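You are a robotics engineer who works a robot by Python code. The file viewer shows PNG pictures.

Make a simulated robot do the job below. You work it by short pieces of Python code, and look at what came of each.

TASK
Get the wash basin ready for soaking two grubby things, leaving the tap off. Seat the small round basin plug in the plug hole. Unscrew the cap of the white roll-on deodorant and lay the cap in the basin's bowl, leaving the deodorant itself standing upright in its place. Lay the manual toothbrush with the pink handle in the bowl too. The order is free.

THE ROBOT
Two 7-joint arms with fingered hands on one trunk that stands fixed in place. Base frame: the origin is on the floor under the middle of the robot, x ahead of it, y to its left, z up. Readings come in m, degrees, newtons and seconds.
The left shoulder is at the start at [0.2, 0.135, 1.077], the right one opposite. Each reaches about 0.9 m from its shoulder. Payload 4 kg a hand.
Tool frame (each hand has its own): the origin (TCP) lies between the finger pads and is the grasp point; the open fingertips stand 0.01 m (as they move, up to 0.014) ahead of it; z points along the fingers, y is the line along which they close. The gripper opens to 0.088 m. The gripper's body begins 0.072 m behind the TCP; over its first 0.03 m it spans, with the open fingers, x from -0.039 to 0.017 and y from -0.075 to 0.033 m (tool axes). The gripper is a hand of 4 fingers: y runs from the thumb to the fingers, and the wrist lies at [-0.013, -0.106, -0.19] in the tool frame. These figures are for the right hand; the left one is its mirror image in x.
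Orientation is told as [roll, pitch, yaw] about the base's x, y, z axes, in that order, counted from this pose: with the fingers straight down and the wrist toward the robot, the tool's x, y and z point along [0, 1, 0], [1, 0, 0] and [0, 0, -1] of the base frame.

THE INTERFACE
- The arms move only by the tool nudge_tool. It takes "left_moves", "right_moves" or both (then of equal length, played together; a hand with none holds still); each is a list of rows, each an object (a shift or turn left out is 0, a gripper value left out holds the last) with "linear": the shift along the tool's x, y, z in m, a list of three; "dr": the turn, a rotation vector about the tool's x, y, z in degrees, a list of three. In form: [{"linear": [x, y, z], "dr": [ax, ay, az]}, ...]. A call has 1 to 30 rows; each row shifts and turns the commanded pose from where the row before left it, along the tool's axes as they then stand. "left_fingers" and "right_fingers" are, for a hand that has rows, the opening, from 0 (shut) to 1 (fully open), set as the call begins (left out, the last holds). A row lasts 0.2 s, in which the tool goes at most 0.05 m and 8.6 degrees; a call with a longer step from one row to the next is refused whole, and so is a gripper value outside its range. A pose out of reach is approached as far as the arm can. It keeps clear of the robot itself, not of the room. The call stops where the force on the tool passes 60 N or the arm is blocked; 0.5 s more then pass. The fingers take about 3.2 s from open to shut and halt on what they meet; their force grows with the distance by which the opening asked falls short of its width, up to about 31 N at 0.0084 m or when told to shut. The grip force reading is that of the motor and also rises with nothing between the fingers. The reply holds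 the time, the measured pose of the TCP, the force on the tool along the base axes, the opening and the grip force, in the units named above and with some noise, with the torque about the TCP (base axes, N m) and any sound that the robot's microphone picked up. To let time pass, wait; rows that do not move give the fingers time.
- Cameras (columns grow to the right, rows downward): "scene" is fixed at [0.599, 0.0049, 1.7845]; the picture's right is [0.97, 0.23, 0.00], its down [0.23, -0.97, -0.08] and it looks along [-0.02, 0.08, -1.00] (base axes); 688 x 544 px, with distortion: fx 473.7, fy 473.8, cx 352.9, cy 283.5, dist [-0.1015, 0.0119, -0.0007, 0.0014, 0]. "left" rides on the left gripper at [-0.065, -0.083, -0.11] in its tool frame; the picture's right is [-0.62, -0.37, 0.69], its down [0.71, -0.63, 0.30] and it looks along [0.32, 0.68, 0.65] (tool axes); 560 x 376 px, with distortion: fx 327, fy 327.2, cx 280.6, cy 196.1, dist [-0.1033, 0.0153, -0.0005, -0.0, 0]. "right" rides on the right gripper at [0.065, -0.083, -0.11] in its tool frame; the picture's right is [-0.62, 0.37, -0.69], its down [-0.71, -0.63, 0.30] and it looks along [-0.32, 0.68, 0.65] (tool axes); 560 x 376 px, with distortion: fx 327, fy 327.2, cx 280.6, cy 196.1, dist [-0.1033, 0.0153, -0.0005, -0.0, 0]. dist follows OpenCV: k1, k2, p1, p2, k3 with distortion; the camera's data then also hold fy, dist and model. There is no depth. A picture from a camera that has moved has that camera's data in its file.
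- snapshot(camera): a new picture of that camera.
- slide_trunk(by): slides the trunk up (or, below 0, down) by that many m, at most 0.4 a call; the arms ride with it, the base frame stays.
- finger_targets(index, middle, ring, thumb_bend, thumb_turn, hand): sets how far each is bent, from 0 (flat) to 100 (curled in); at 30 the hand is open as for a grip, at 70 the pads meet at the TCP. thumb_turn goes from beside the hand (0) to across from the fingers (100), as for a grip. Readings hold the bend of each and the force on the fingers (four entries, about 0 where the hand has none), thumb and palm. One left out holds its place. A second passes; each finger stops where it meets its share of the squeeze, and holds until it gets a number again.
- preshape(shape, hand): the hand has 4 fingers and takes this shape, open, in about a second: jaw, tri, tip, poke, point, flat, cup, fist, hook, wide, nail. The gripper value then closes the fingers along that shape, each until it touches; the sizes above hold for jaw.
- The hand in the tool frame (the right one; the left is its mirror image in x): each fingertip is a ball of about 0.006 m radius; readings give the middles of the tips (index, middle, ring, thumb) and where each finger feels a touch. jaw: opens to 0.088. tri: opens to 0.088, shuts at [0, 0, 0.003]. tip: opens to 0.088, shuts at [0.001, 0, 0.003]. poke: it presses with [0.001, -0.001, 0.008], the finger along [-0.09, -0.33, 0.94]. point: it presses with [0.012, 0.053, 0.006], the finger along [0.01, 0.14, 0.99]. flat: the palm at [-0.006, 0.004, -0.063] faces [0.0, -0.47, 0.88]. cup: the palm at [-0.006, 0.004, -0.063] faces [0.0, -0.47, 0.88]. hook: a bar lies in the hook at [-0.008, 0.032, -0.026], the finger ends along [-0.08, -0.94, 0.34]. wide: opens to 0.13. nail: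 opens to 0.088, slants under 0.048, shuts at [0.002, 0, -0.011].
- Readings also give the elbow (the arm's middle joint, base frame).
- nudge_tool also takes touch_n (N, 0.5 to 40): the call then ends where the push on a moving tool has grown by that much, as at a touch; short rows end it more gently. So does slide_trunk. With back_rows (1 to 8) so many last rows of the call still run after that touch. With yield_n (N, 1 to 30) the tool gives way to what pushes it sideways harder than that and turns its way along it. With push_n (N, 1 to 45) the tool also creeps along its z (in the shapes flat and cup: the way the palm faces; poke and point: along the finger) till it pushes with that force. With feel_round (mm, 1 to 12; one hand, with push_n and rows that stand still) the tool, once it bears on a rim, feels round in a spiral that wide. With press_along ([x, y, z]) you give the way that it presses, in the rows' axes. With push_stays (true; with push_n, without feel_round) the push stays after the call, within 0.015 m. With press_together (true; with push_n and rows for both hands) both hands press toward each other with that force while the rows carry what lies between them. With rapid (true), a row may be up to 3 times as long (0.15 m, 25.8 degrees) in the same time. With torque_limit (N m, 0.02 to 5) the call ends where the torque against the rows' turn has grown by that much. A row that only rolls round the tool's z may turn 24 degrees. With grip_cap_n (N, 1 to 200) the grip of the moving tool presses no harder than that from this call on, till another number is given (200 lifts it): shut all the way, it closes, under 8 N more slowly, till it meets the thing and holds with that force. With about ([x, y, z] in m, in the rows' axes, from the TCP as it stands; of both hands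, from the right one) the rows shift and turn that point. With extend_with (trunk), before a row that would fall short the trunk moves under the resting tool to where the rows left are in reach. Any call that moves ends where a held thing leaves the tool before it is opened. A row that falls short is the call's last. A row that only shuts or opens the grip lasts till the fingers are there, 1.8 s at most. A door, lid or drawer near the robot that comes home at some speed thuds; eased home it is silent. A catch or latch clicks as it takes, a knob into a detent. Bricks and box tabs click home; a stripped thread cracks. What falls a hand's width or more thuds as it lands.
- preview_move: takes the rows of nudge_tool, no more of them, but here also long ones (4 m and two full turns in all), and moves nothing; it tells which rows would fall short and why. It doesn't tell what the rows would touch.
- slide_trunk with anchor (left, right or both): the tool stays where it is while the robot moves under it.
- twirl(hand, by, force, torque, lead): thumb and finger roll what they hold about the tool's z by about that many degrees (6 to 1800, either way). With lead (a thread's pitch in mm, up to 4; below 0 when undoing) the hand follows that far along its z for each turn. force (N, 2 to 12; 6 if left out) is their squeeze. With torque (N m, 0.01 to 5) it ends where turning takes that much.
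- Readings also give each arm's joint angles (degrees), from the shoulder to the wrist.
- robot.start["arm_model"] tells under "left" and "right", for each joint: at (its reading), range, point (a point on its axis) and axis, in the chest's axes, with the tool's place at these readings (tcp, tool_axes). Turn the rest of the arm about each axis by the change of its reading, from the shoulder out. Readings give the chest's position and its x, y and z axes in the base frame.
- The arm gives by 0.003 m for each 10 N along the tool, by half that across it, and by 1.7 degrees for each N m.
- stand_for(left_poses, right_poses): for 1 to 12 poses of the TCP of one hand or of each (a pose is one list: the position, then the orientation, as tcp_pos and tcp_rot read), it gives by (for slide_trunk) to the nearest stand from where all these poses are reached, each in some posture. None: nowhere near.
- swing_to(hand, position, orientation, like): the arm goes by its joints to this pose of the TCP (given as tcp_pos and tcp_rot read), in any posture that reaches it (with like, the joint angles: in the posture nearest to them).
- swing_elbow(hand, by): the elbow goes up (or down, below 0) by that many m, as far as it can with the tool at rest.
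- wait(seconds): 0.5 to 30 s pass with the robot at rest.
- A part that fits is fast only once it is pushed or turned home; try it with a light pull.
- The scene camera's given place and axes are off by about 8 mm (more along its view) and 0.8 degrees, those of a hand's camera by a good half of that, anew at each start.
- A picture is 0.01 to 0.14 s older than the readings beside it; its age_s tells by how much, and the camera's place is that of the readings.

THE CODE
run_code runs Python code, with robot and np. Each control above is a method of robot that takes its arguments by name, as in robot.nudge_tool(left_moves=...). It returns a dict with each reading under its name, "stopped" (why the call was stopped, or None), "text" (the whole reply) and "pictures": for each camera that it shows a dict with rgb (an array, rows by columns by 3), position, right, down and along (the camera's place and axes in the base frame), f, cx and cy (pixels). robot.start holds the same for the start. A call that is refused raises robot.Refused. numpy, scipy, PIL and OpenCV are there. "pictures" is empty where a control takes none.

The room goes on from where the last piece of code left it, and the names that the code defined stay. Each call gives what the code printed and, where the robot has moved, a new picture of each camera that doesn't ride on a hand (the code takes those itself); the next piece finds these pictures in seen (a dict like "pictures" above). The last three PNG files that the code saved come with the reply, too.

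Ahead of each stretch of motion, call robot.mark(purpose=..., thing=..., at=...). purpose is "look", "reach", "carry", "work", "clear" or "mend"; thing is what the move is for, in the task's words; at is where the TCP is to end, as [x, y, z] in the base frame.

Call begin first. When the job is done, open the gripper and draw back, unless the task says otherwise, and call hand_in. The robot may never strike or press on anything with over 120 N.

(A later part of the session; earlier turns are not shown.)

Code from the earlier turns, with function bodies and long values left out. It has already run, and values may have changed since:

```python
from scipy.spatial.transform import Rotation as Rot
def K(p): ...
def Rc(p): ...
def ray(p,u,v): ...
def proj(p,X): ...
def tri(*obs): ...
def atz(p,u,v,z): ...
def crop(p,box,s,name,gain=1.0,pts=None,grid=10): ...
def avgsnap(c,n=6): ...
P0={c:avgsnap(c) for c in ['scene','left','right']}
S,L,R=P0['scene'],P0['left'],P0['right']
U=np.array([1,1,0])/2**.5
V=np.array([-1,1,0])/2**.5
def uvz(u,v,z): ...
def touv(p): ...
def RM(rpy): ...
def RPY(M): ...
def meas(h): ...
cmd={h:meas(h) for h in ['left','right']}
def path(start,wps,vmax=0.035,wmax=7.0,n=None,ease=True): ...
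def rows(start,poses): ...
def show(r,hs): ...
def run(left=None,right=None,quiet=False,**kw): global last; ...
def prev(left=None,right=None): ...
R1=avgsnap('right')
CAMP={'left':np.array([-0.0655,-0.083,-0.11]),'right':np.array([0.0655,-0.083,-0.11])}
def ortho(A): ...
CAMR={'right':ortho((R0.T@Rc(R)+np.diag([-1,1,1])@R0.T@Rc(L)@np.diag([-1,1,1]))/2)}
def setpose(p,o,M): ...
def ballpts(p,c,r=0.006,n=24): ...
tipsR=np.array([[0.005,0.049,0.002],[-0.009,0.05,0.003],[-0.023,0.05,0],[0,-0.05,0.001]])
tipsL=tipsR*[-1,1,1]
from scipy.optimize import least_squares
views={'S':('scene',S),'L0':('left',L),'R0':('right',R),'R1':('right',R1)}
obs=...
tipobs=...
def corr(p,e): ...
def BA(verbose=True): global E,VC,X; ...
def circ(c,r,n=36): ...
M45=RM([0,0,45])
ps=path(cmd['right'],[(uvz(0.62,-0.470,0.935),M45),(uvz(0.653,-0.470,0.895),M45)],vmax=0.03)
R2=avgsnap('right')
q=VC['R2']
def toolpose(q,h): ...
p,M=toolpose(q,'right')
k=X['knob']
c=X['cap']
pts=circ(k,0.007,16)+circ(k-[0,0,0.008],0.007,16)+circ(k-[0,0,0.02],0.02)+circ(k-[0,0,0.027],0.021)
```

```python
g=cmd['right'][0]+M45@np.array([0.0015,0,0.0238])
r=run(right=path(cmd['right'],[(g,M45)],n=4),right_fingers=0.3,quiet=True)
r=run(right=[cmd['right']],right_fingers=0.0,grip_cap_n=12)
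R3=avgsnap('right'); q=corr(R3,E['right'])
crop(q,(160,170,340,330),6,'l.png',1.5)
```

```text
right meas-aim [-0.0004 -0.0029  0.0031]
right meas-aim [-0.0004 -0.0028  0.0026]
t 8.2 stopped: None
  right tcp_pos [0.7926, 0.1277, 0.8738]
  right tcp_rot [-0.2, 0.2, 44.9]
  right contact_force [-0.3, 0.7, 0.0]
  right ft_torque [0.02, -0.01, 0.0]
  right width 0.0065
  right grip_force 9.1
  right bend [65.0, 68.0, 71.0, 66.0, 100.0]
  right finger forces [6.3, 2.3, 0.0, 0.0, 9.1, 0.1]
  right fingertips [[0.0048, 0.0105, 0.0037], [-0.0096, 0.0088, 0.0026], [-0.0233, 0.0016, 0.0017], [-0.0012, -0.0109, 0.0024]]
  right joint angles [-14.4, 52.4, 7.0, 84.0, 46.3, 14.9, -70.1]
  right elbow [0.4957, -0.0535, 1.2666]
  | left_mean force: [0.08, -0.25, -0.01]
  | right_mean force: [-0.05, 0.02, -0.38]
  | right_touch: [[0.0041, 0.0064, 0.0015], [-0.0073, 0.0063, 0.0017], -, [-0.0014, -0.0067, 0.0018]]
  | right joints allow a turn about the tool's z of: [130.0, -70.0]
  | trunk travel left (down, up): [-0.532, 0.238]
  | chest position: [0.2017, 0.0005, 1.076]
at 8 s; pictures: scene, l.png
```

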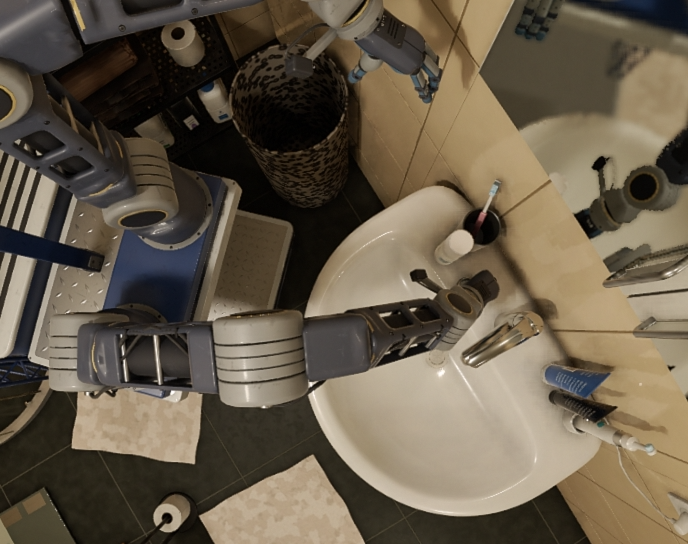

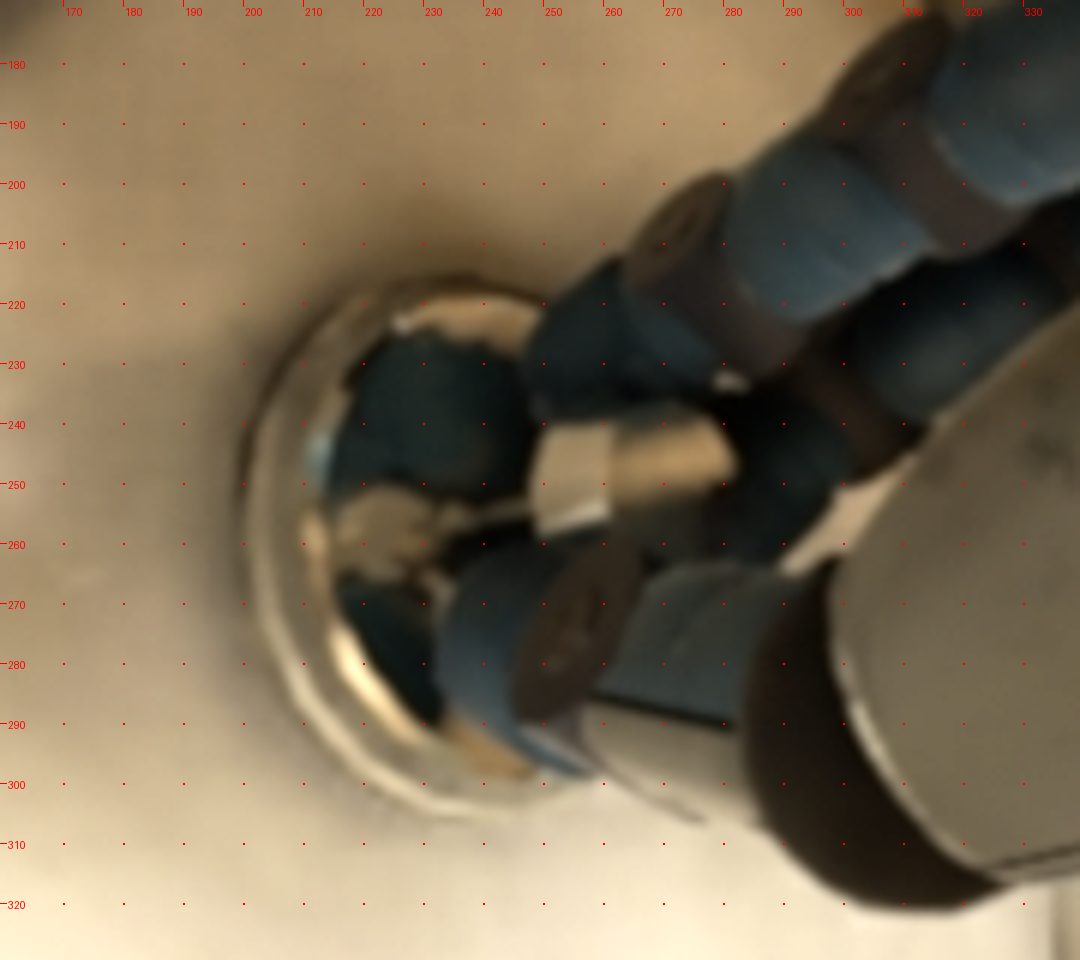

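```python
print('aerator',touv(tri((VC['R0'],116,64.5),(VC['L0'],503,-1))[0]),'tip',touv(tri((VC['S'],463,360),(VC['R0'],121,65))[0]))
cmd['right']=(np.array([0.7927,0.1283,0.8737]),M45)
robot.mark(purpose='carry',thing='basin plug',at=[0.796,-0.020,0.734])
W=[(0.648,-0.470,0.895),(0.585,-0.476,0.897),(0.51,-0.50,0.835),(0.515,-0.555,0.785),(0.54,-0.576,0.768)]
ps=path(cmd['right'],[(uvz(*w),M45) for w in W],vmax=0.024); print(len(ps))
prev(right=ps)
r=run(right=ps)
R4=avgsnap('right'); q=corr(R4,E['right']); views['R4']=('right',R4)
crop(q,(140,170,330,340),6,'l.png',1.2,pts=circ(X['hole'],0.026)+[X['hole']])
crop(q,(0,0,560,376),2,'r.png',1.2,grid=20)
print(proj(q,X['hole']))
```

```text
aerator [ 0.5807 -0.5822  0.9002] tip [ 0.5605 -0.578   0.9251]
15
every row is in reach
right fingertips at the last pose, as now bent (base frame): [[0.794, -0.016, 0.763], [0.804, -0.027, 0.764], [0.808, -0.041, 0.766], [0.784, -0.035, 0.765]]
right meas-aim [ 0.0016 -0.0031  0.0014]
t 11.6 stopped: None
  right tcp_pos [0.7907, -0.0286, 0.7694]
  right tcp_rot [-0.2, 0.2, 44.9]
  right contact_force [0.5, -0.2, -1.1]
  right ft_torque [-0.02, -0.02, -0.01]
  right width 0.0043
  right grip_force 12.1
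  right bend [66.0, 68.0, 71.0, 66.0, 100.0]
  right finger forces [8.0, 2.7, 0.1, 0.1, 11.7, 0.0]
  right fingertips [[0.0059, 0.0101, 0.0039], [-0.0097, 0.008, 0.0036], [-0.0233, 0.0016, 0.0017], [-0.0003, -0.0113, 0.0024]]
  right joint angles [15.8, 65.2, 27.6, 89.2, 40.9, 6.1, -93.7]
  right elbow [0.5355, -0.2104, 1.1984]
  | right_touch: [[0.0041, 0.0067, 0.0011], [-0.0054, 0.006, 0.0024], -, [-0.0007, -0.0074, 0.0028]]
  | right joints allow a turn about the tool's z of: [170.0, -90.0]
  | trunk travel left (down, up): [-0.532, 0.238]
  | chest position: [0.2017, 0.0003, 1.0766]
[[202.6819 259.5472]]
at 12 s; pictures: scene, l.png, r.png
```

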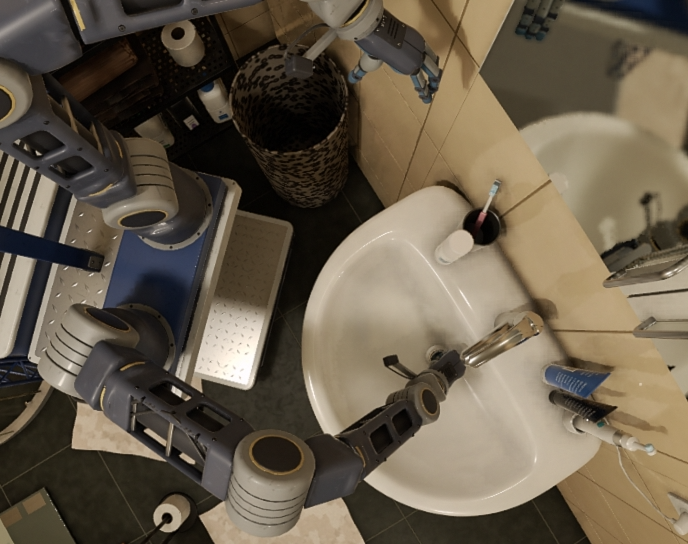

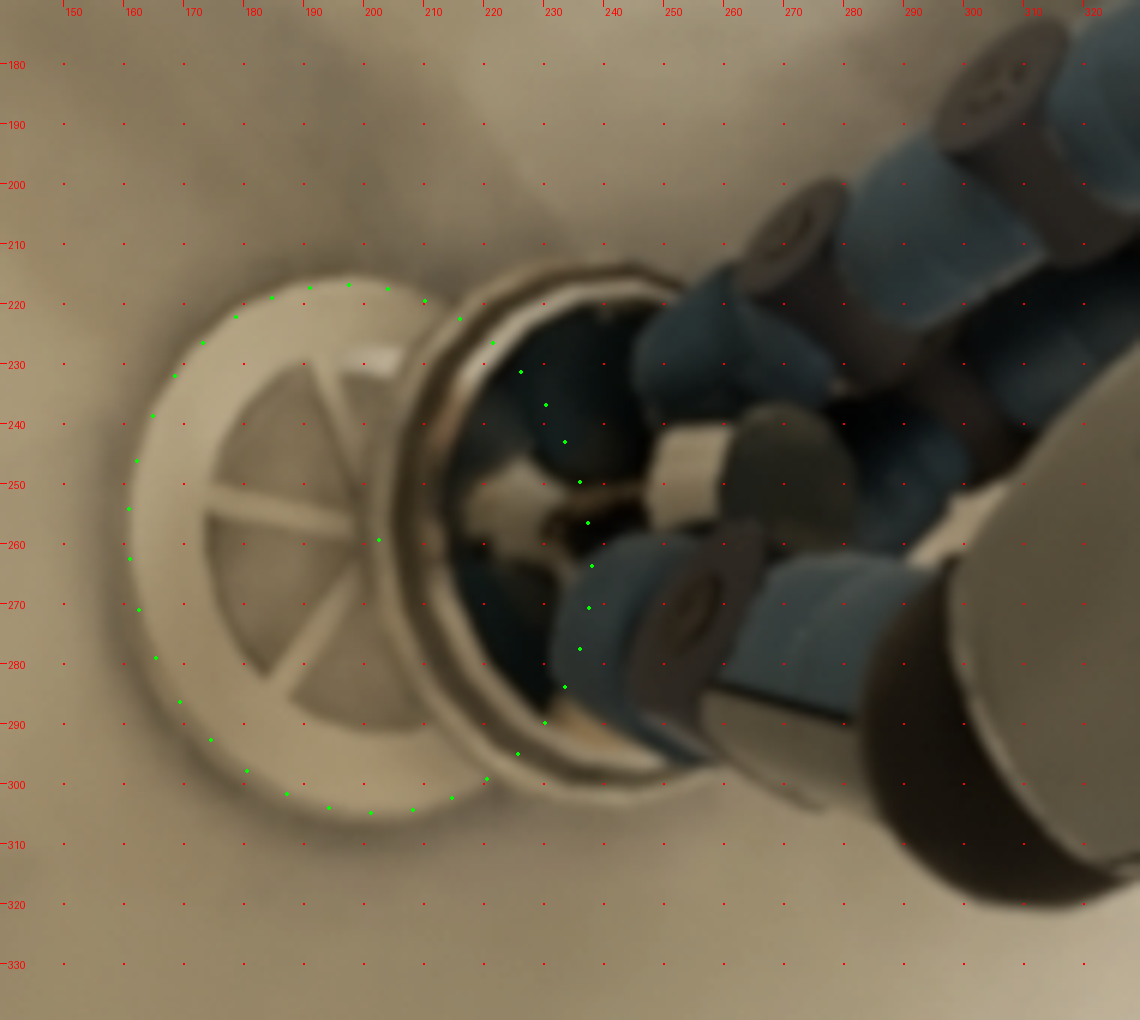

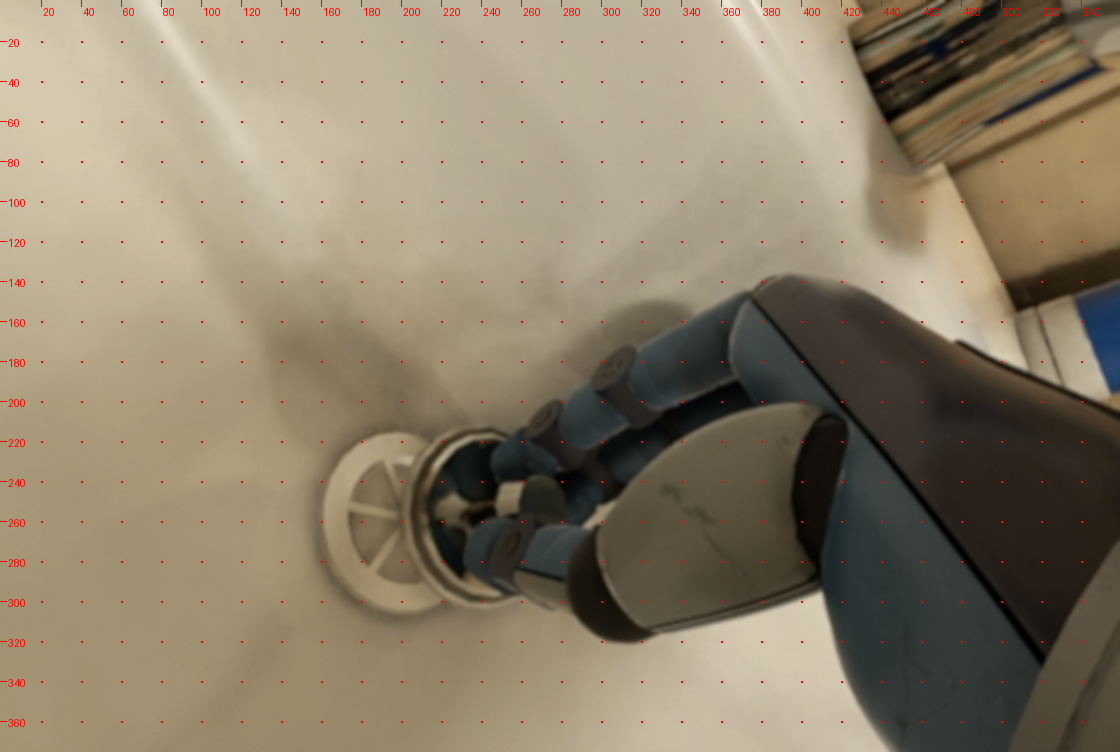

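```python
def fitc(q,pts,z):
    A=np.array([atz(q,u,v,z)[:2] for u,v in pts])
    s=least_squares(lambda x:np.linalg.norm(A-x[:2],axis=1)-x[2],np.r_[A.mean(0),0.02]); return s.x,np.abs(s.fun).max()
ring=[(160.5,258),(163,241),(170,229),(180,220),(197,215.3),(210,218.5),(164,277),(172,292),(185,302.5),(201,306),(215,303)]
c,e=fitc(q,ring,X['hole'][2]); print(c,e)
obs['hole']['R4']=tuple(proj(q,[c[0],c[1],X['hole'][2]])[0])
BA()
p,M=toolpose(VC['R4'],'right'); print(p,RPY(M)); ht=M.T@(X['hole']-p); print('hole in tool',ht)
print(fitc(VC['R4'],ring,X['hole'][2]), fitc(VC['R1'],[(154.5,328),(174,305.3),(193,325),(173,348.7),(159,313),(187,311),(187,342),(160,343)],X['hole'][2]))
qt=corr(setpose(R4,CAMP['right'],CAMR['right']),E['right'])
pl=[(202,260),(203,246),(208,231),(216,221),(204,275),(210,288),(220,298),(230,302),(241,303.5),(252,301)]
for z in [0.022,0.024,0.026,0.028]: print(z,fitc(qt,pl,z),atz(qt,271,250.5,z-0.0265))
pl2=[(170,266),(172,253),(177,241),(185,233),(172,282),(179,297),(189,306),(200,311),(209,311.5)]
print(fitc(VC['R2'],pl2,X['knob'][2]-0.0265))
```

```text
[ 0.7958 -0.0202  0.0266] 0.000381049505476419
cost 13.013255223665947
scene [-0.0037 -0.0022 -0.0054] [ 0.1212 -0.1542 -0.5928]
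left [ 0.0013  0.0072 -0.001 ] [-0.012   0.1025 -0.0312]
right [0.0029 0.002  0.0035] [-0.0222 -0.1717 -0.1174]
knob [0.7946 0.1277 0.8755] uv [ 0.6522 -0.4715  0.8755] sd [0.0021 0.001  0.0023] {'S': [0.0, 0.0], 'L0': [-0.1, -0.4], 'R0': [-0.0, 0.2], 'R1': [-0.1, 0.0], 'R2': [-0.1, -0.1]}
disc [0.7939 0.1277 0.8559] uv [ 0.6517 -0.4711  0.8559] sd [0.0022 0.0011 0.0026] {'S': [-0.2, 0.4], 'L0': [-0.3, 0.2], 'R0': [-0.1, -0.4], 'R1': [0.2, 0.3], 'R2': [-0.5, -0.6]}
hole [ 0.7957 -0.0203  0.7083] uv [ 0.5483 -0.577   0.7083] sd [0.0026 0.001  0.0039] {'S': [0.2, -0.3], 'L0': [0.3, -0.1], 'R0': [-0.2, 0.3], 'R1': [0.2, 0.2], 'R4': [-0.0, 0.0]}
cap [0.7374 0.1841 0.998 ] uv [ 0.6516 -0.3913  0.998 ] sd [0.0018 0.0011 0.0017] {'S': [-0.2, 0.1], 'L0': [-0.2, 0.3], 'R1': [0.2, 0.0]}
pink [0.7741 0.2565 0.9537] uv [ 0.7287 -0.366   0.9537] sd [0.0024 0.0014 0.003 ] {'S': [0.1, -0.2], 'L0': [0.5, -0.1]}
head [0.7707 0.2947 1.0239] uv [ 0.7533 -0.3366  1.0239] sd [0.0024 0.0015 0.0026] {'S': [-0.0, 0.0], 'L0': [-0.1, 0.0]}
cup [0.7759 0.2301 0.9504] uv [ 0.7114 -0.386   0.9504] sd [0.0023 0.0013 0.0029] {'S': [-0.1, 0.2], 'L0': [-0.4, 0.1]}
mirr [0.8082 0.2614 1.1634] uv [ 0.7563 -0.3867  1.1634] sd [0.0023 0.0014 0.0018] {'S': [0.1, -0.2], 'L0': [0.5, -0.2]}
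lab [0.724  0.1691 0.9019] uv [ 0.6316 -0.3924  0.9019] sd [0.0018 0.0019 0.0032] {'R1': [-0.0, -0.1], 'R2': [0.0, 0.0]}
lab2 [0.724  0.1701 0.8752] uv [ 0.6322 -0.3917  0.8752] sd [0.0018 0.0017 0.0032] {'R1': [-0.2, -0.5], 'R2': [0.1, 0.2]}
[ 0.7905 -0.0273  0.7675] [-0.0482  0.135  45.088 ]
hole in tool [0.0013 0.0088 0.0592]
(array([ 0.7957, -0.0203,  0.0266]), np.float64(0.0004044647498235472)) (array([ 0.7962, -0.0196,  0.0269]), np.float64(0.0007176685721245642))
0.022 (array([-0.0012,  0.0028,  0.0218]), np.float64(0.0006166377014481146)) [ 0.0002  0.0006 -0.0045]
0.024 (array([-0.0021,  0.0041,  0.0222]), np.float64(0.0005810861927212502)) [-0.001   0.0022 -0.0025]
0.026 (array([-0.0031,  0.0054,  0.0226]), np.float64(0.0006372141960694841)) [-0.0021  0.0037 -0.0005]
0.028 (array([-0.004 ,  0.0066,  0.0229]), np.float64(0.0005911553123489066)) [-0.0033  0.0053  0.0015]
(array([0.7967, 0.1283, 0.0236]), np.float64(0.000325717866323072))
at 12 s; pictures: none, as the robot has not moved
```

```python
c0=cmd['right'][0].copy()
T=lambda x,y,z:(c0+M45@np.array([x,y,z]),M45)
ps=[T(0.0006,0.0025,0.004),T(0.0014,0.006,0.010),T(0.0018,0.0076,0.017),T(0.0018,0.0076,0.022),T(0.0018,0.0076,0.026)]+[T(0.0018,0.0076,z) for z in np.arange(0.0285,0.047,0.002)]
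r=run(right=ps,touch_n=3)
R5=avgsnap('right'); q=corr(R5,E['right'])
print(toolpose(q,'right')[0])
crop(q,(160,170,340,330),6,'l.png',1.3,pts=circ(X['hole'],0.0266))
```

```text
right meas-aim [ 0.0018 -0.0014  0.0123]
t 14.5 stopped: stopped in row 11 (right hand): the force on the tool changed by as much as was asked; the commanded pose now lies on the row's line, as far along as the tool got
  right tcp_pos [0.795, -0.0202, 0.7338]
  right tcp_rot [-0.2, 0.2, 44.9]
  right contact_force [0.0, -0.4, -0.1]
  right ft_torque [-0.02, 0.02, 0.01]
  right width 0.0051
  right grip_force 11.5
  right bend [66.0, 69.0, 71.0, 66.0, 100.0]
  right finger forces [8.2, 4.0, 0.0, 0.0, 11.6, 0.1]
  right fingertips [[0.0059, 0.0101, 0.0039], [-0.0086, 0.0074, 0.0024], [-0.0233, 0.0016, 0.0017], [0.0, -0.0109, 0.002]]
  right joint angles [15.4, 70.7, 28.9, 85.8, 39.3, 4.1, -94.5]
  right elbow [0.5418, -0.2086, 1.1641]
  | right_touch: [[0.0038, 0.0075, 0.0007], [-0.0056, 0.006, 0.0004], -, [-0.0003, -0.0068, 0.0023]]
  | right joints allow a turn about the tool's z of: [160.0, -80.0]
  | trunk travel left (down, up): [-0.533, 0.237]
  | chest position: [0.2017, 0.0003, 1.0766]
  | stopped in row 11 (right hand): the force on the tool changed by as much as was asked; the commanded pose now lies on the row's line, as far along as the tool got
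[ 0.795  -0.0197  0.7346]
at 14 s; pictures: scene, l.png
```

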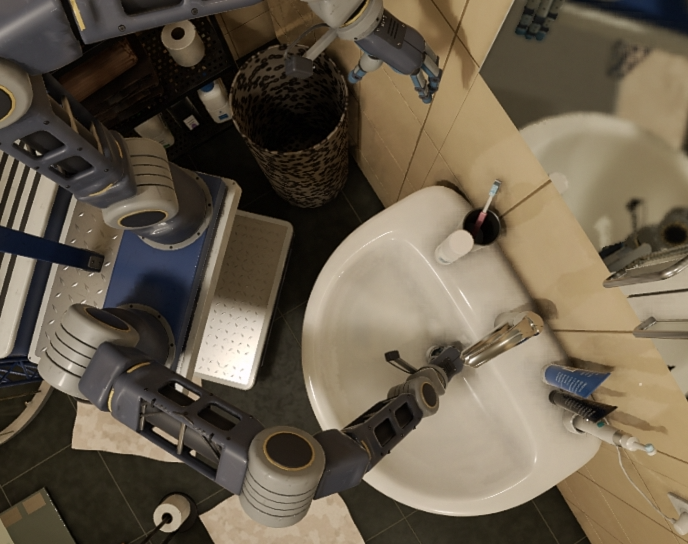

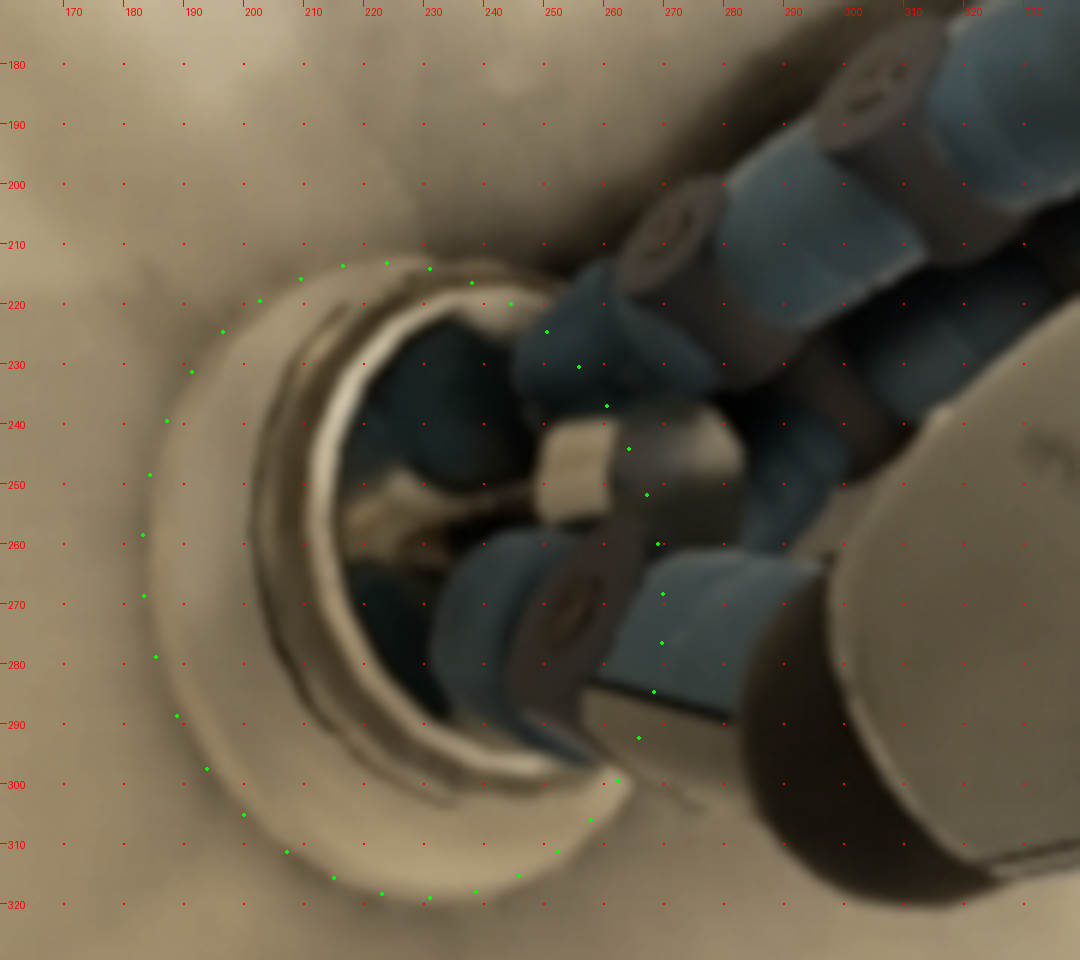

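```python
S5=avgsnap('scene'); L5=avgsnap('left')
qs=corr(S5,E['scene']); ql=dict(VC['L0']); ql['rgb']=L5['rgb']
h=X['hole']
crop(qs,(416,336,461,381),20,'s.png',1.2,pts=circ(h,0.0266,24),grid=5)
crop(ql,(515,45,560,95),18,'l.png',1.5,pts=circ(h,0.0266,24),grid=5)
ring5=[(184.5,262),(187,243),(196,225),(210,214.5),(225,212),(187,282),(196,300),(211,314),(232,320),(250,315),(261,305)]
print(fitc(q,ring5,h[2]))
p,M=toolpose(q,'right'); print('plug',p+M@[-0.0005,0.0012,0.02])
pl5=[(201.5,258),(203,243),(208,230),(217,220),(204,275),(211,288),(222,298),(233,303)]
for z in [0.708,0.711,0.714,0.717]: print(z,fitc(q,pl5,z))
inner=[(173.5,258),(176,245),(182,236),(190,231),(176,271),(183,282),(191,288),(202,291.5),(209,291)]
for z in [0.705,0.708,0.711,0.714]: print(z,fitc(VC['R4'],inner,z))
```

```text
(array([ 0.7967, -0.0201,  0.0273]), np.float64(0.0002802650583095291))
plug [ 0.7963 -0.0193  0.7146]
0.708 (array([ 0.8022, -0.0178,  0.0232]), np.float64(0.0003246539672861065))
0.711 (array([ 0.7998, -0.0181,  0.0227]), np.float64(0.0003157677166001002))
0.714 (array([ 0.7974, -0.0185,  0.0222]), np.float64(0.0003208023577654373))
0.717 (array([ 0.7949, -0.0188,  0.0216]), np.float64(0.00031725480115137386))
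0.705 (array([ 0.7976, -0.0199,  0.0189]), np.float64(0.00023469030954023987))
0.708 (array([ 0.7958, -0.0202,  0.0185]), np.float64(0.0002246997654886812))
0.711 (array([ 0.7939, -0.0206,  0.0182]), np.float64(0.00022084361345785924))
0.714 (array([ 0.792 , -0.021 ,  0.0178]), np.float64(0.0002069132785111165))
at 14 s; pictures: s.png, l.png
```

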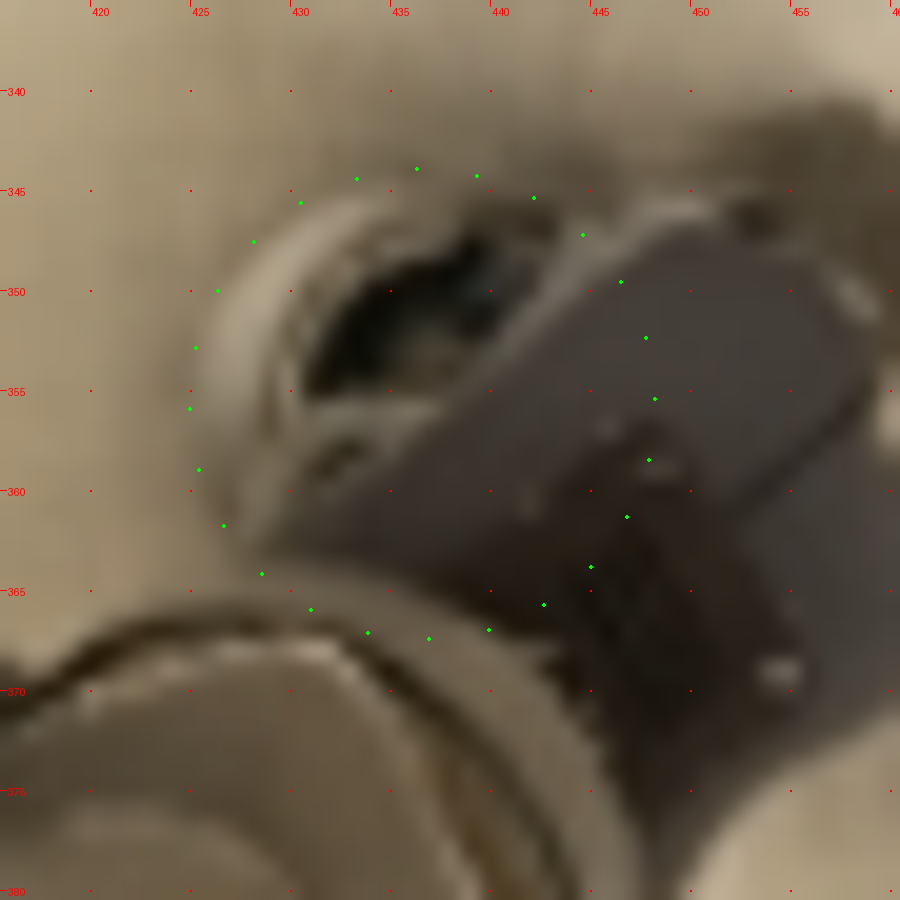

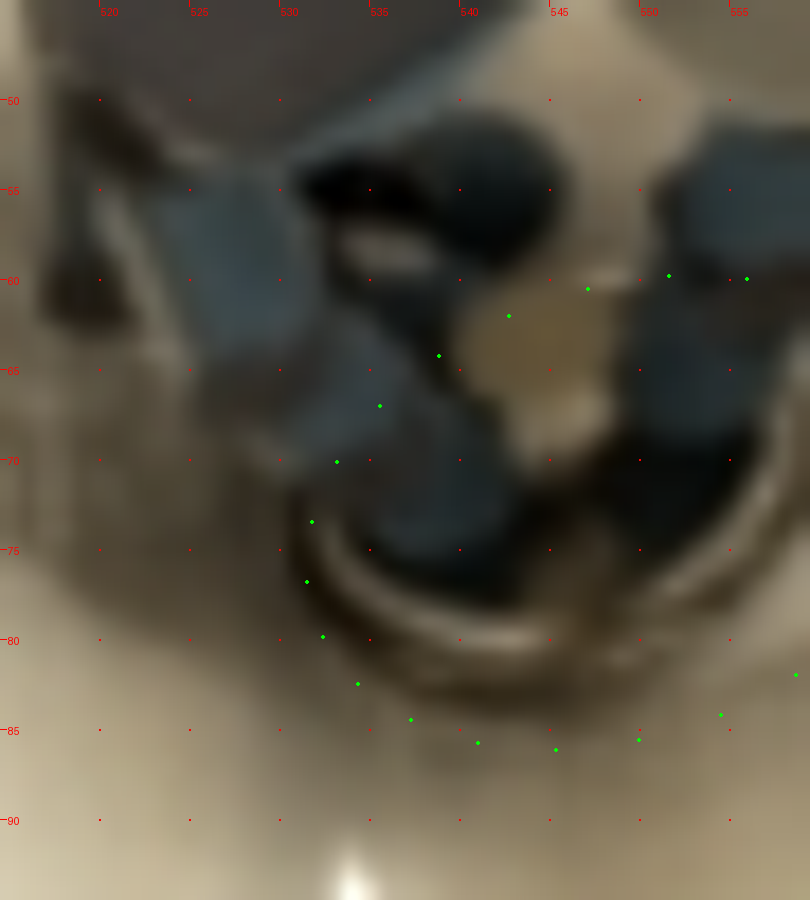

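```python
views['R5']=('right',R5)
c,e=fitc(q,ring5,h[2]); obs['hole']['R5']=tuple(proj(q,[c[0],c[1],h[2]])[0])
obs['knob5']={'L0':(544.5,63.7),'R5':(272,249.3)}
BA(False); h=X['hole']; print(touv(h),touv(X['knob5']))
plL=[(532,73),(533.5,77.5),(537,80.5),(542,82),(548,81.2),(554,78),(558,73)]
plS=[(428.3,355),(429.3,351),(432,347.7),(436,346),(440,345.8)]
for dz in [0.003,0.005,0.007,0.009]:
    print(dz,[ (touv(np.r_[fitc(c_,pp,h[2]+dz)[0][:2],0]-h)[:2],round(fitc(c_,pp,h[2]+dz)[0][2],4)) for c_,pp in ((VC['R5'],pl5),(VC['L0'],plL),(VC['S'],plS))])
```

```text
[ 0.5482 -0.5769  0.7092] [ 0.5511 -0.5771  0.7368]
0.003 [(array([ 0.0034, -0.0006]), np.float64(0.0225)), (array([ 0.0043, -0.0017]), np.float64(0.0205)), (array([ 0.0027, -0.0011]), np.float64(0.0225))]
0.005 [(array([0.0021, 0.0004]), np.float64(0.0221)), (array([ 0.0043, -0.0003]), np.float64(0.0205)), (array([ 0.0025, -0.0007]), np.float64(0.0224))]
0.007 [(array([0.0007, 0.0014]), np.float64(0.0217)), (array([0.0042, 0.0012]), np.float64(0.0204)), (array([ 0.0022, -0.0005]), np.float64(0.0224))]
0.009 [(array([-0.0004,  0.0023]), np.float64(0.0214)), (array([0.004 , 0.0026]), np.float64(0.0203)), (array([ 0.002 , -0.0002]), np.float64(0.0223))]
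at 14 s; pictures: none, as the robot has not moved
```

```python
robot.mark(purpose='work',thing='basin plug',at=[0.7932,-0.0218,0.731])
p,M=cmd['right']
ps=[(p-0.0013*U,M)]+[(p-0.0025*U,M)]*6
r=run(right=ps,push_n=8)
R6=avgsnap('right'); q=corr(R6,E['right'])
print(toolpose(q,'right')[0])
crop(q,(160,170,340,330),6,'r.png',1.3,pts=circ(X['hole'],0.0266))
S6=avgsnap('scene'); L6=avgsnap('left')
qs=corr(S6,E['scene']); ql=dict(VC['L0']); ql['rgb']=L6['rgb']
crop(qs,(416,336,461,381),16,'s.png',1.2,pts=circ(h,0.0266,24),grid=5)
crop(ql,(515,45,560,95),14,'l.png',1.5,pts=circ(h,0.0266,24),grid=5)
```

```text
right meas-aim [-0.0011 -0.0006 -0.0044]
t 16.2 stopped: None
  right tcp_pos [0.7921, -0.0226, 0.7294]
  right tcp_rot [0.1, -0.2, 44.9]
  right contact_force [0.7, 1.9, 7.2]
  right ft_torque [0.21, -0.02, -0.05]
  right width 0.0052
  right grip_force 12.3
  right bend [68.0, 70.0, 71.0, 67.0, 100.0]
  right finger forces [15.6, 3.5, 0.0, 0.1, 12.2, 0.0]
  right fingertips [[0.0045, 0.0068, 0.0034], [-0.0093, 0.0079, 0.0023], [-0.0233, 0.0016, 0.0017], [-0.0002, -0.0089, 0.0018]]
  right joint angles [16.3, 71.7, 29.8, 85.6, 38.8, 3.7, -94.9]
  right elbow [0.5429, -0.2161, 1.1576]
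  | left_mean force: [0.09, 0.0, 0.09]
  | right_mean force: [0.36, 0.47, 6.46]
  | right_touch: [[0.0072, 0.0085, 0.0062], [-0.007, 0.0053, -0.0009], -, [-0.0004, -0.0069, -0.0009]]
  | right joints allow a turn about the tool's z of: [160.0, -80.0]
  | trunk travel left (down, up): [-0.533, 0.237]
  | chest position: [0.2021, 0.001, 1.0772]
[ 0.7932 -0.0212  0.7292]
at 16 s; pictures: scene, r.png, s.png, l.png
```

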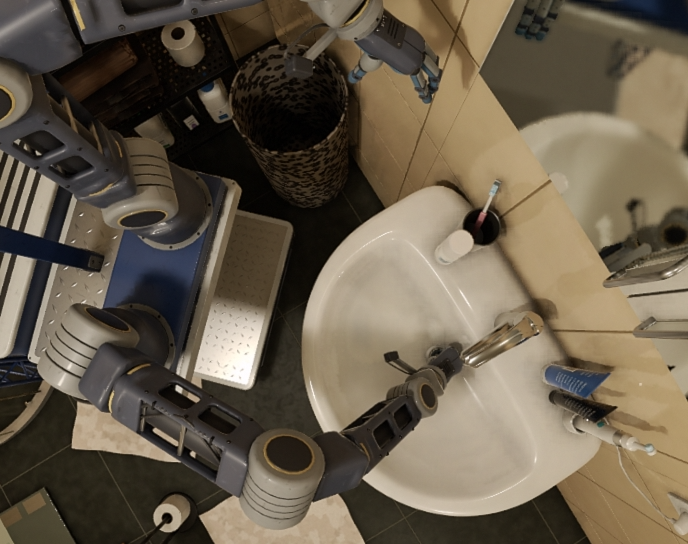

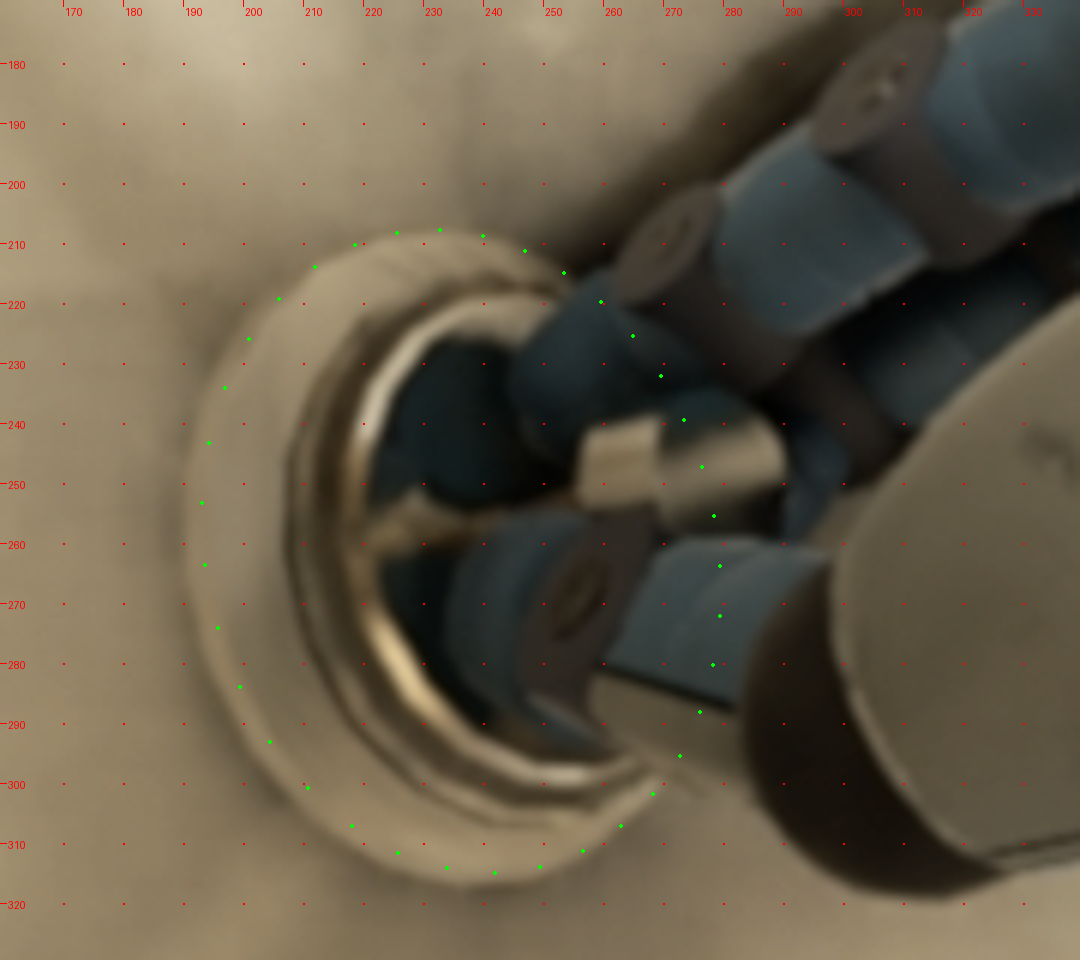

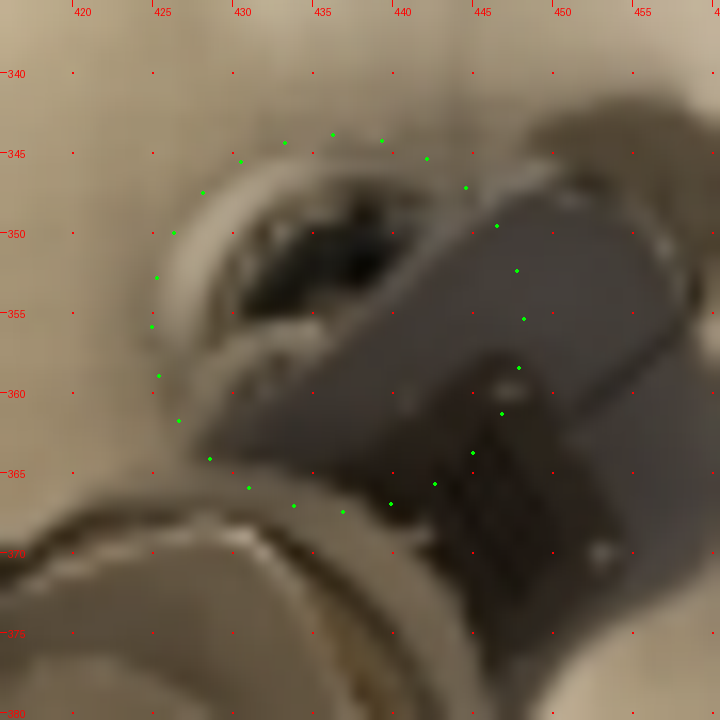

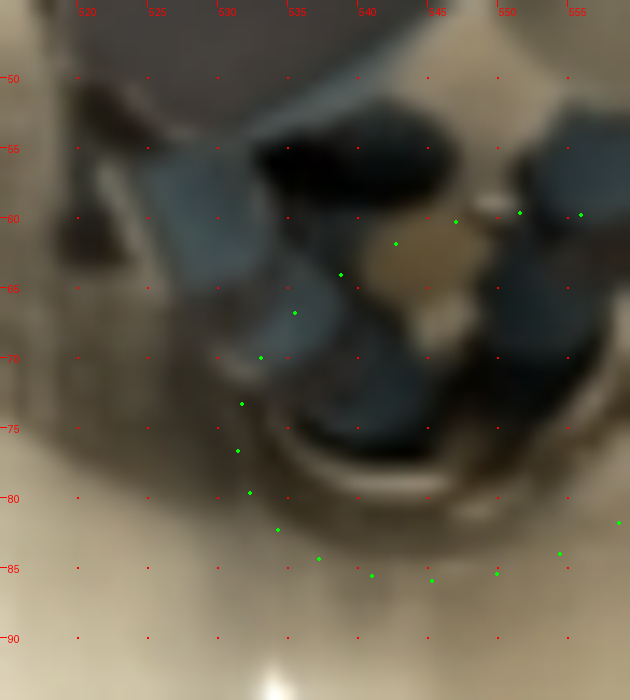

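```python
views['R6']=('right',R6)
ring6=[(190.3,258),(192.5,240),(200,223),(213,212),(231,207.5),(245,210),(193,278),(202,297),(218,312),(238,317),(255,313),(267,303)]
c,e=fitc(q,ring6,h[2]); obs['hole']['R6']=tuple(proj(q,[c[0],c[1],h[2]])[0])
obs['knob6']={'L0':(544.7,62.3),'R6':(279.3,247.5)}
BA(False); h=X['hole']; print(touv(h),touv(X['knob5']),touv(X['knob6']),'knob on deck',X['knob'])
pl6=[(207,256),(208.5,242),(213,230),(220,222),(209,272),(216,287),(228,300),(241,306),(254,307)]
plL=[(533,73),(534.5,77.5),(538,80.5),(543,81.8),(549,81),(554,78),(558.5,73)]
plS=[(428.2,356),(429.2,352),(432,348.5),(436,346.6),(440,346.7)]
for dz in [0.002,0.004,0.006]:
    print(dz,[ (touv(np.r_[fitc(c_,pp,h[2]+dz)[0][:2],0]-h)[:2],round(fitc(c_,pp,h[2]+dz)[0][2],4)) for c_,pp in ((VC['R6'],pl6),(VC['L0'],plL),(VC['S'],plS))])
for z in [0.84,0.845,0.85,0.855]:
    print(z,'junction u',[round(float(atz(VC[v],a,b,z)@U),4) for v,a,b in [('R1',191,55),('R1',233,103),('R1',294,177),('R2',235,112),('R2',288,178),('S',497,243),('S',567,355),('L0',403,70),('R0',150,17)]],
      'deo',fitc(VC['R2'],[(46,155),(50,175),(62,191),(80,200),(100,202),(118,197)],z)[0],'plug',fitc(VC['R2'],pl2,z)[0])
```

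```text
[ 0.5486 -0.5772  0.708 ] [ 0.5515 -0.5774  0.7358] [ 0.5507 -0.5786  0.7351] knob on deck [0.7948 0.1279 0.875 ]
0.002 [(array([ 0.0025, -0.0028]), np.float64(0.0234)), (array([ 0.0034, -0.0014]), np.float64(0.0201)), (array([ 0.0017, -0.0024]), np.float64(0.0223))]
0.004 [(array([ 0.0011, -0.0018]), np.float64(0.0231)), (array([0.0033, 0.    ]), np.float64(0.02)), (array([ 0.0015, -0.0019]), np.float64(0.0222))]
0.006 [(array([-0.0002, -0.0008]), np.float64(0.0228)), (array([0.0031, 0.0014]), np.float64(0.02)), (array([ 0.0013, -0.0017]), np.float64(0.0222))]
0.84 junction u [0.7627, 0.766, 0.7662, 0.7665, 0.7647, 0.7599, 0.7623, 0.7624, 0.7681] deo [0.7402 0.1874 0.0213] plug [0.8025 0.1293 0.0249]
0.845 junction u [0.7567, 0.7599, 0.7601, 0.7607, 0.7589, 0.7581, 0.7605, 0.7597, 0.7625] deo [0.7388 0.1851 0.0206] plug [0.7992 0.1288 0.0241]
0.85 junction u [0.7506, 0.7538, 0.7539, 0.7548, 0.7531, 0.7563, 0.7587, 0.7572, 0.7569] deo [0.7375 0.183  0.02  ] plug [0.796  0.1284 0.0234]
0.855 junction u [0.7446, 0.7477, 0.7479, 0.749, 0.7473, 0.7546, 0.7569, 0.7546, 0.7512] deo [0.7361 0.1807 0.0193] plug [0.7927 0.128  0.0226]
at 16 s; pictures: none, as the robot has not moved
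```

```python
p,M=cmd['right']
d=-0.0017*U+0.0019*V
ps=[(p+d/3,M),(p+2*d/3,M)]+[(p+d,M)]*4
r=run(right=ps,push_n=9)
R7=avgsnap('right'); q=corr(R7,E['right'])
print(toolpose(q,'right')[0])
crop(q,(160,170,340,330),6,'r.png',1.3,pts=circ(X['hole'],0.0266))
S7=avgsnap('scene'); L7=avgsnap('left')
qs=corr(S7,E['scene']); ql=dict(VC['L0']); ql['rgb']=L7['rgb']
crop(qs,(416,336,461,381),16,'s.png',1.2,pts=circ(h,0.0266,24),grid=5)
crop(ql,(515,45,560,95),14,'l.png',1.5,pts=circ(h,0.0266,24),grid=5)
```

```text
right meas-aim [ 0.0013  0.0011 -0.0004]
t 17.6 stopped: None
  right tcp_pos [0.7909, -0.0214, 0.729]
  right tcp_rot [0.0, -0.4, 44.7]
  right contact_force [3.2, -0.3, 8.1]
  right ft_torque [0.17, -0.01, -0.07]
  right width 0.0052
  right grip_force 12.0
  right bend [68.0, 70.0, 71.0, 67.0, 100.0]
  right finger forces [16.8, 4.0, 0.0, 0.1, 11.9, 0.0]
  right fingertips [[0.0053, 0.0077, 0.0036], [-0.0093, 0.0079, 0.0023], [-0.0233, 0.0016, 0.0017], [-0.0002, -0.0089, 0.0018]]
  right joint angles [16.7, 71.8, 30.4, 86.1, 38.6, 2.9, -95.1]
  right elbow [0.5417, -0.2182, 1.1607]
  | left_mean force: [-0.21, -0.49, -0.08]
  | right_mean force: [3.94, 0.16, 8.09]
  | right_touch: [[0.0049, 0.0082, 0.0062], [-0.0075, 0.0045, -0.001], -, [-0.0002, -0.007, -0.0016]]
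  | right joints allow a turn about the tool's z of: [160.0, -80.0]
  | trunk travel left (down, up): [-0.533, 0.237]
  | chest position: [0.2022, 0.001, 1.0772]
[ 0.793  -0.0209  0.7287]
at 18 s; pictures: scene, r.png, s.png, l.png
```

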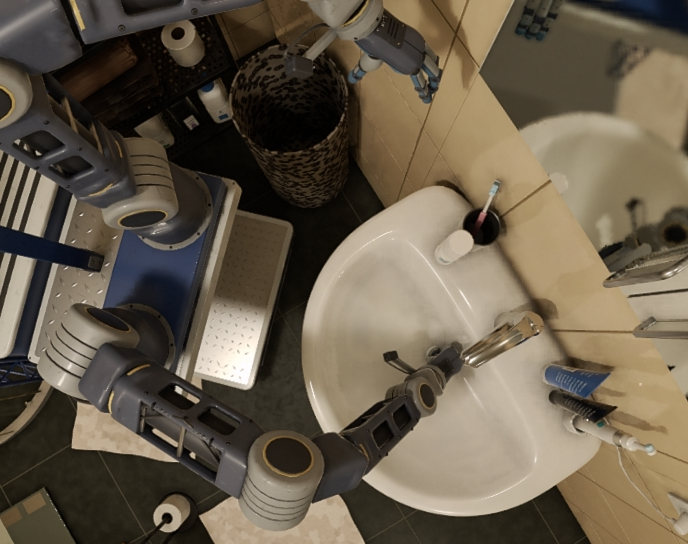

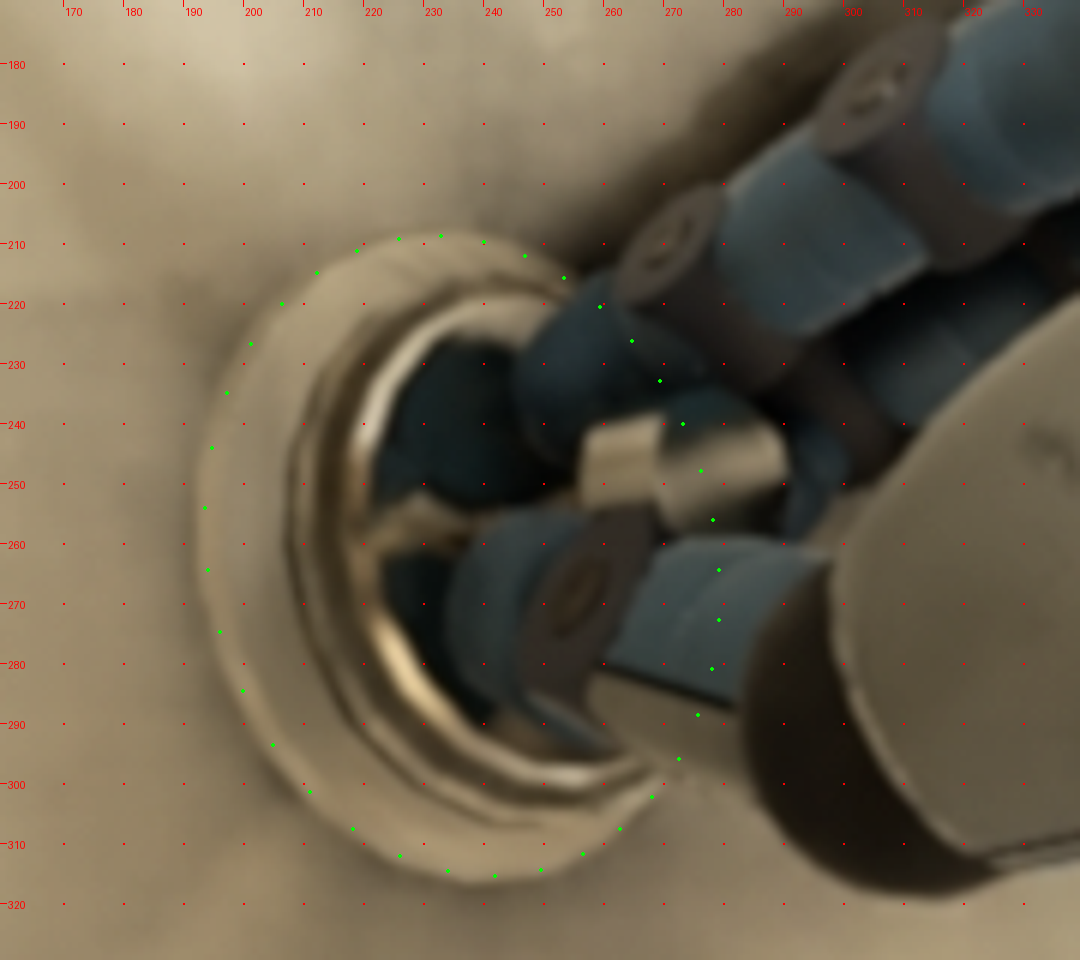

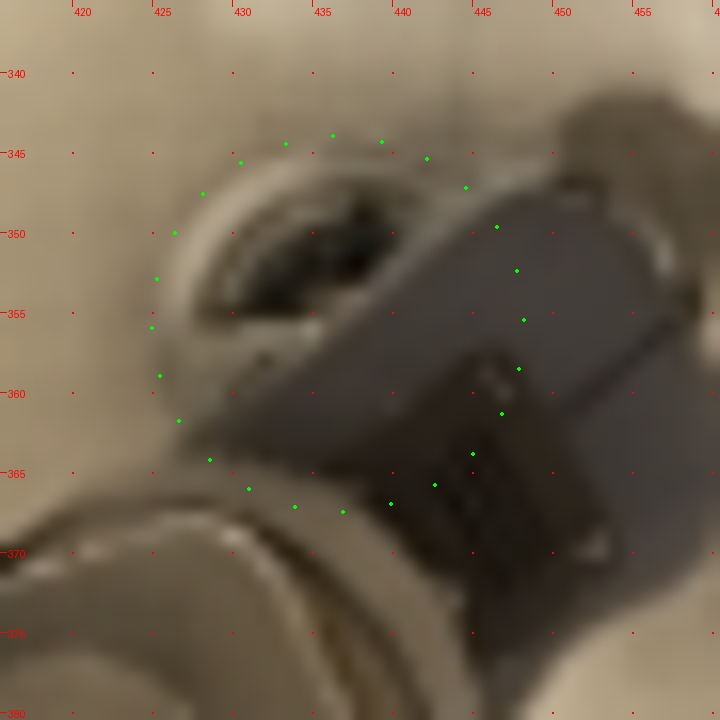

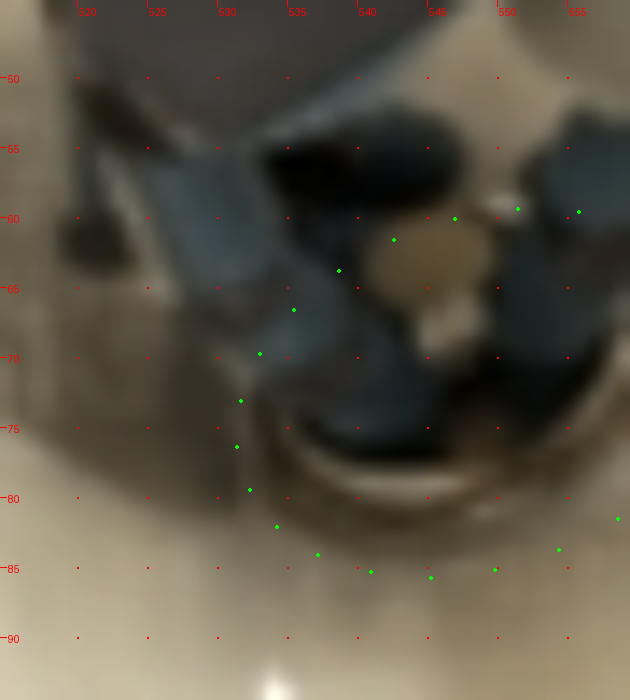

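```python
r=run(right=[cmd['right']]*4,push_n=18)
R8=avgsnap('right'); q=corr(R8,E['right'])
print(toolpose(q,'right')[0])
crop(q,(160,170,340,330),6,'r.png',1.3,pts=circ(X['hole'],0.0266))
```

```text
right meas-aim [ 0.0003  0.0002 -0.0005]
t 18.6 stopped: None
  right tcp_pos [0.7912, -0.0212, 0.7285]
  right tcp_rot [0.1, -0.5, 44.8]
  right contact_force [2.6, 1.7, 16.2]
  right ft_torque [0.24, 0.02, -0.06]
  right width 0.0052
  right grip_force 12.1
  right bend [69.0, 70.0, 71.0, 67.0, 100.0]
  right finger forces [22.1, 3.2, 0.0, 0.0, 14.6, 0.0]
  right fingertips [[0.0053, 0.0064, 0.0029], [-0.0093, 0.0079, 0.0023], [-0.0233, 0.0016, 0.0017], [-0.0002, -0.0089, 0.0018]]
  right joint angles [16.8, 72.0, 30.6, 85.9, 38.4, 3.1, -95.1]
  right elbow [0.5456, -0.2193, 1.16]
  | left_mean force: [-0.03, 0.13, 0.0]
  | right_mean force: [1.62, -0.49, 16.0]
  | right_touch: [[0.007, 0.0086, 0.0063], [-0.0068, 0.0052, -0.0008], -, [0.0005, -0.008, 0.0006]]
  | right joints allow a turn about the tool's z of: [160.0, -80.0]
  | trunk travel left (down, up): [-0.533, 0.237]
  | chest position: [0.2018, 0.001, 1.0773]
[ 0.793  -0.0209  0.7281]
at 19 s; pictures: scene, r.png
```

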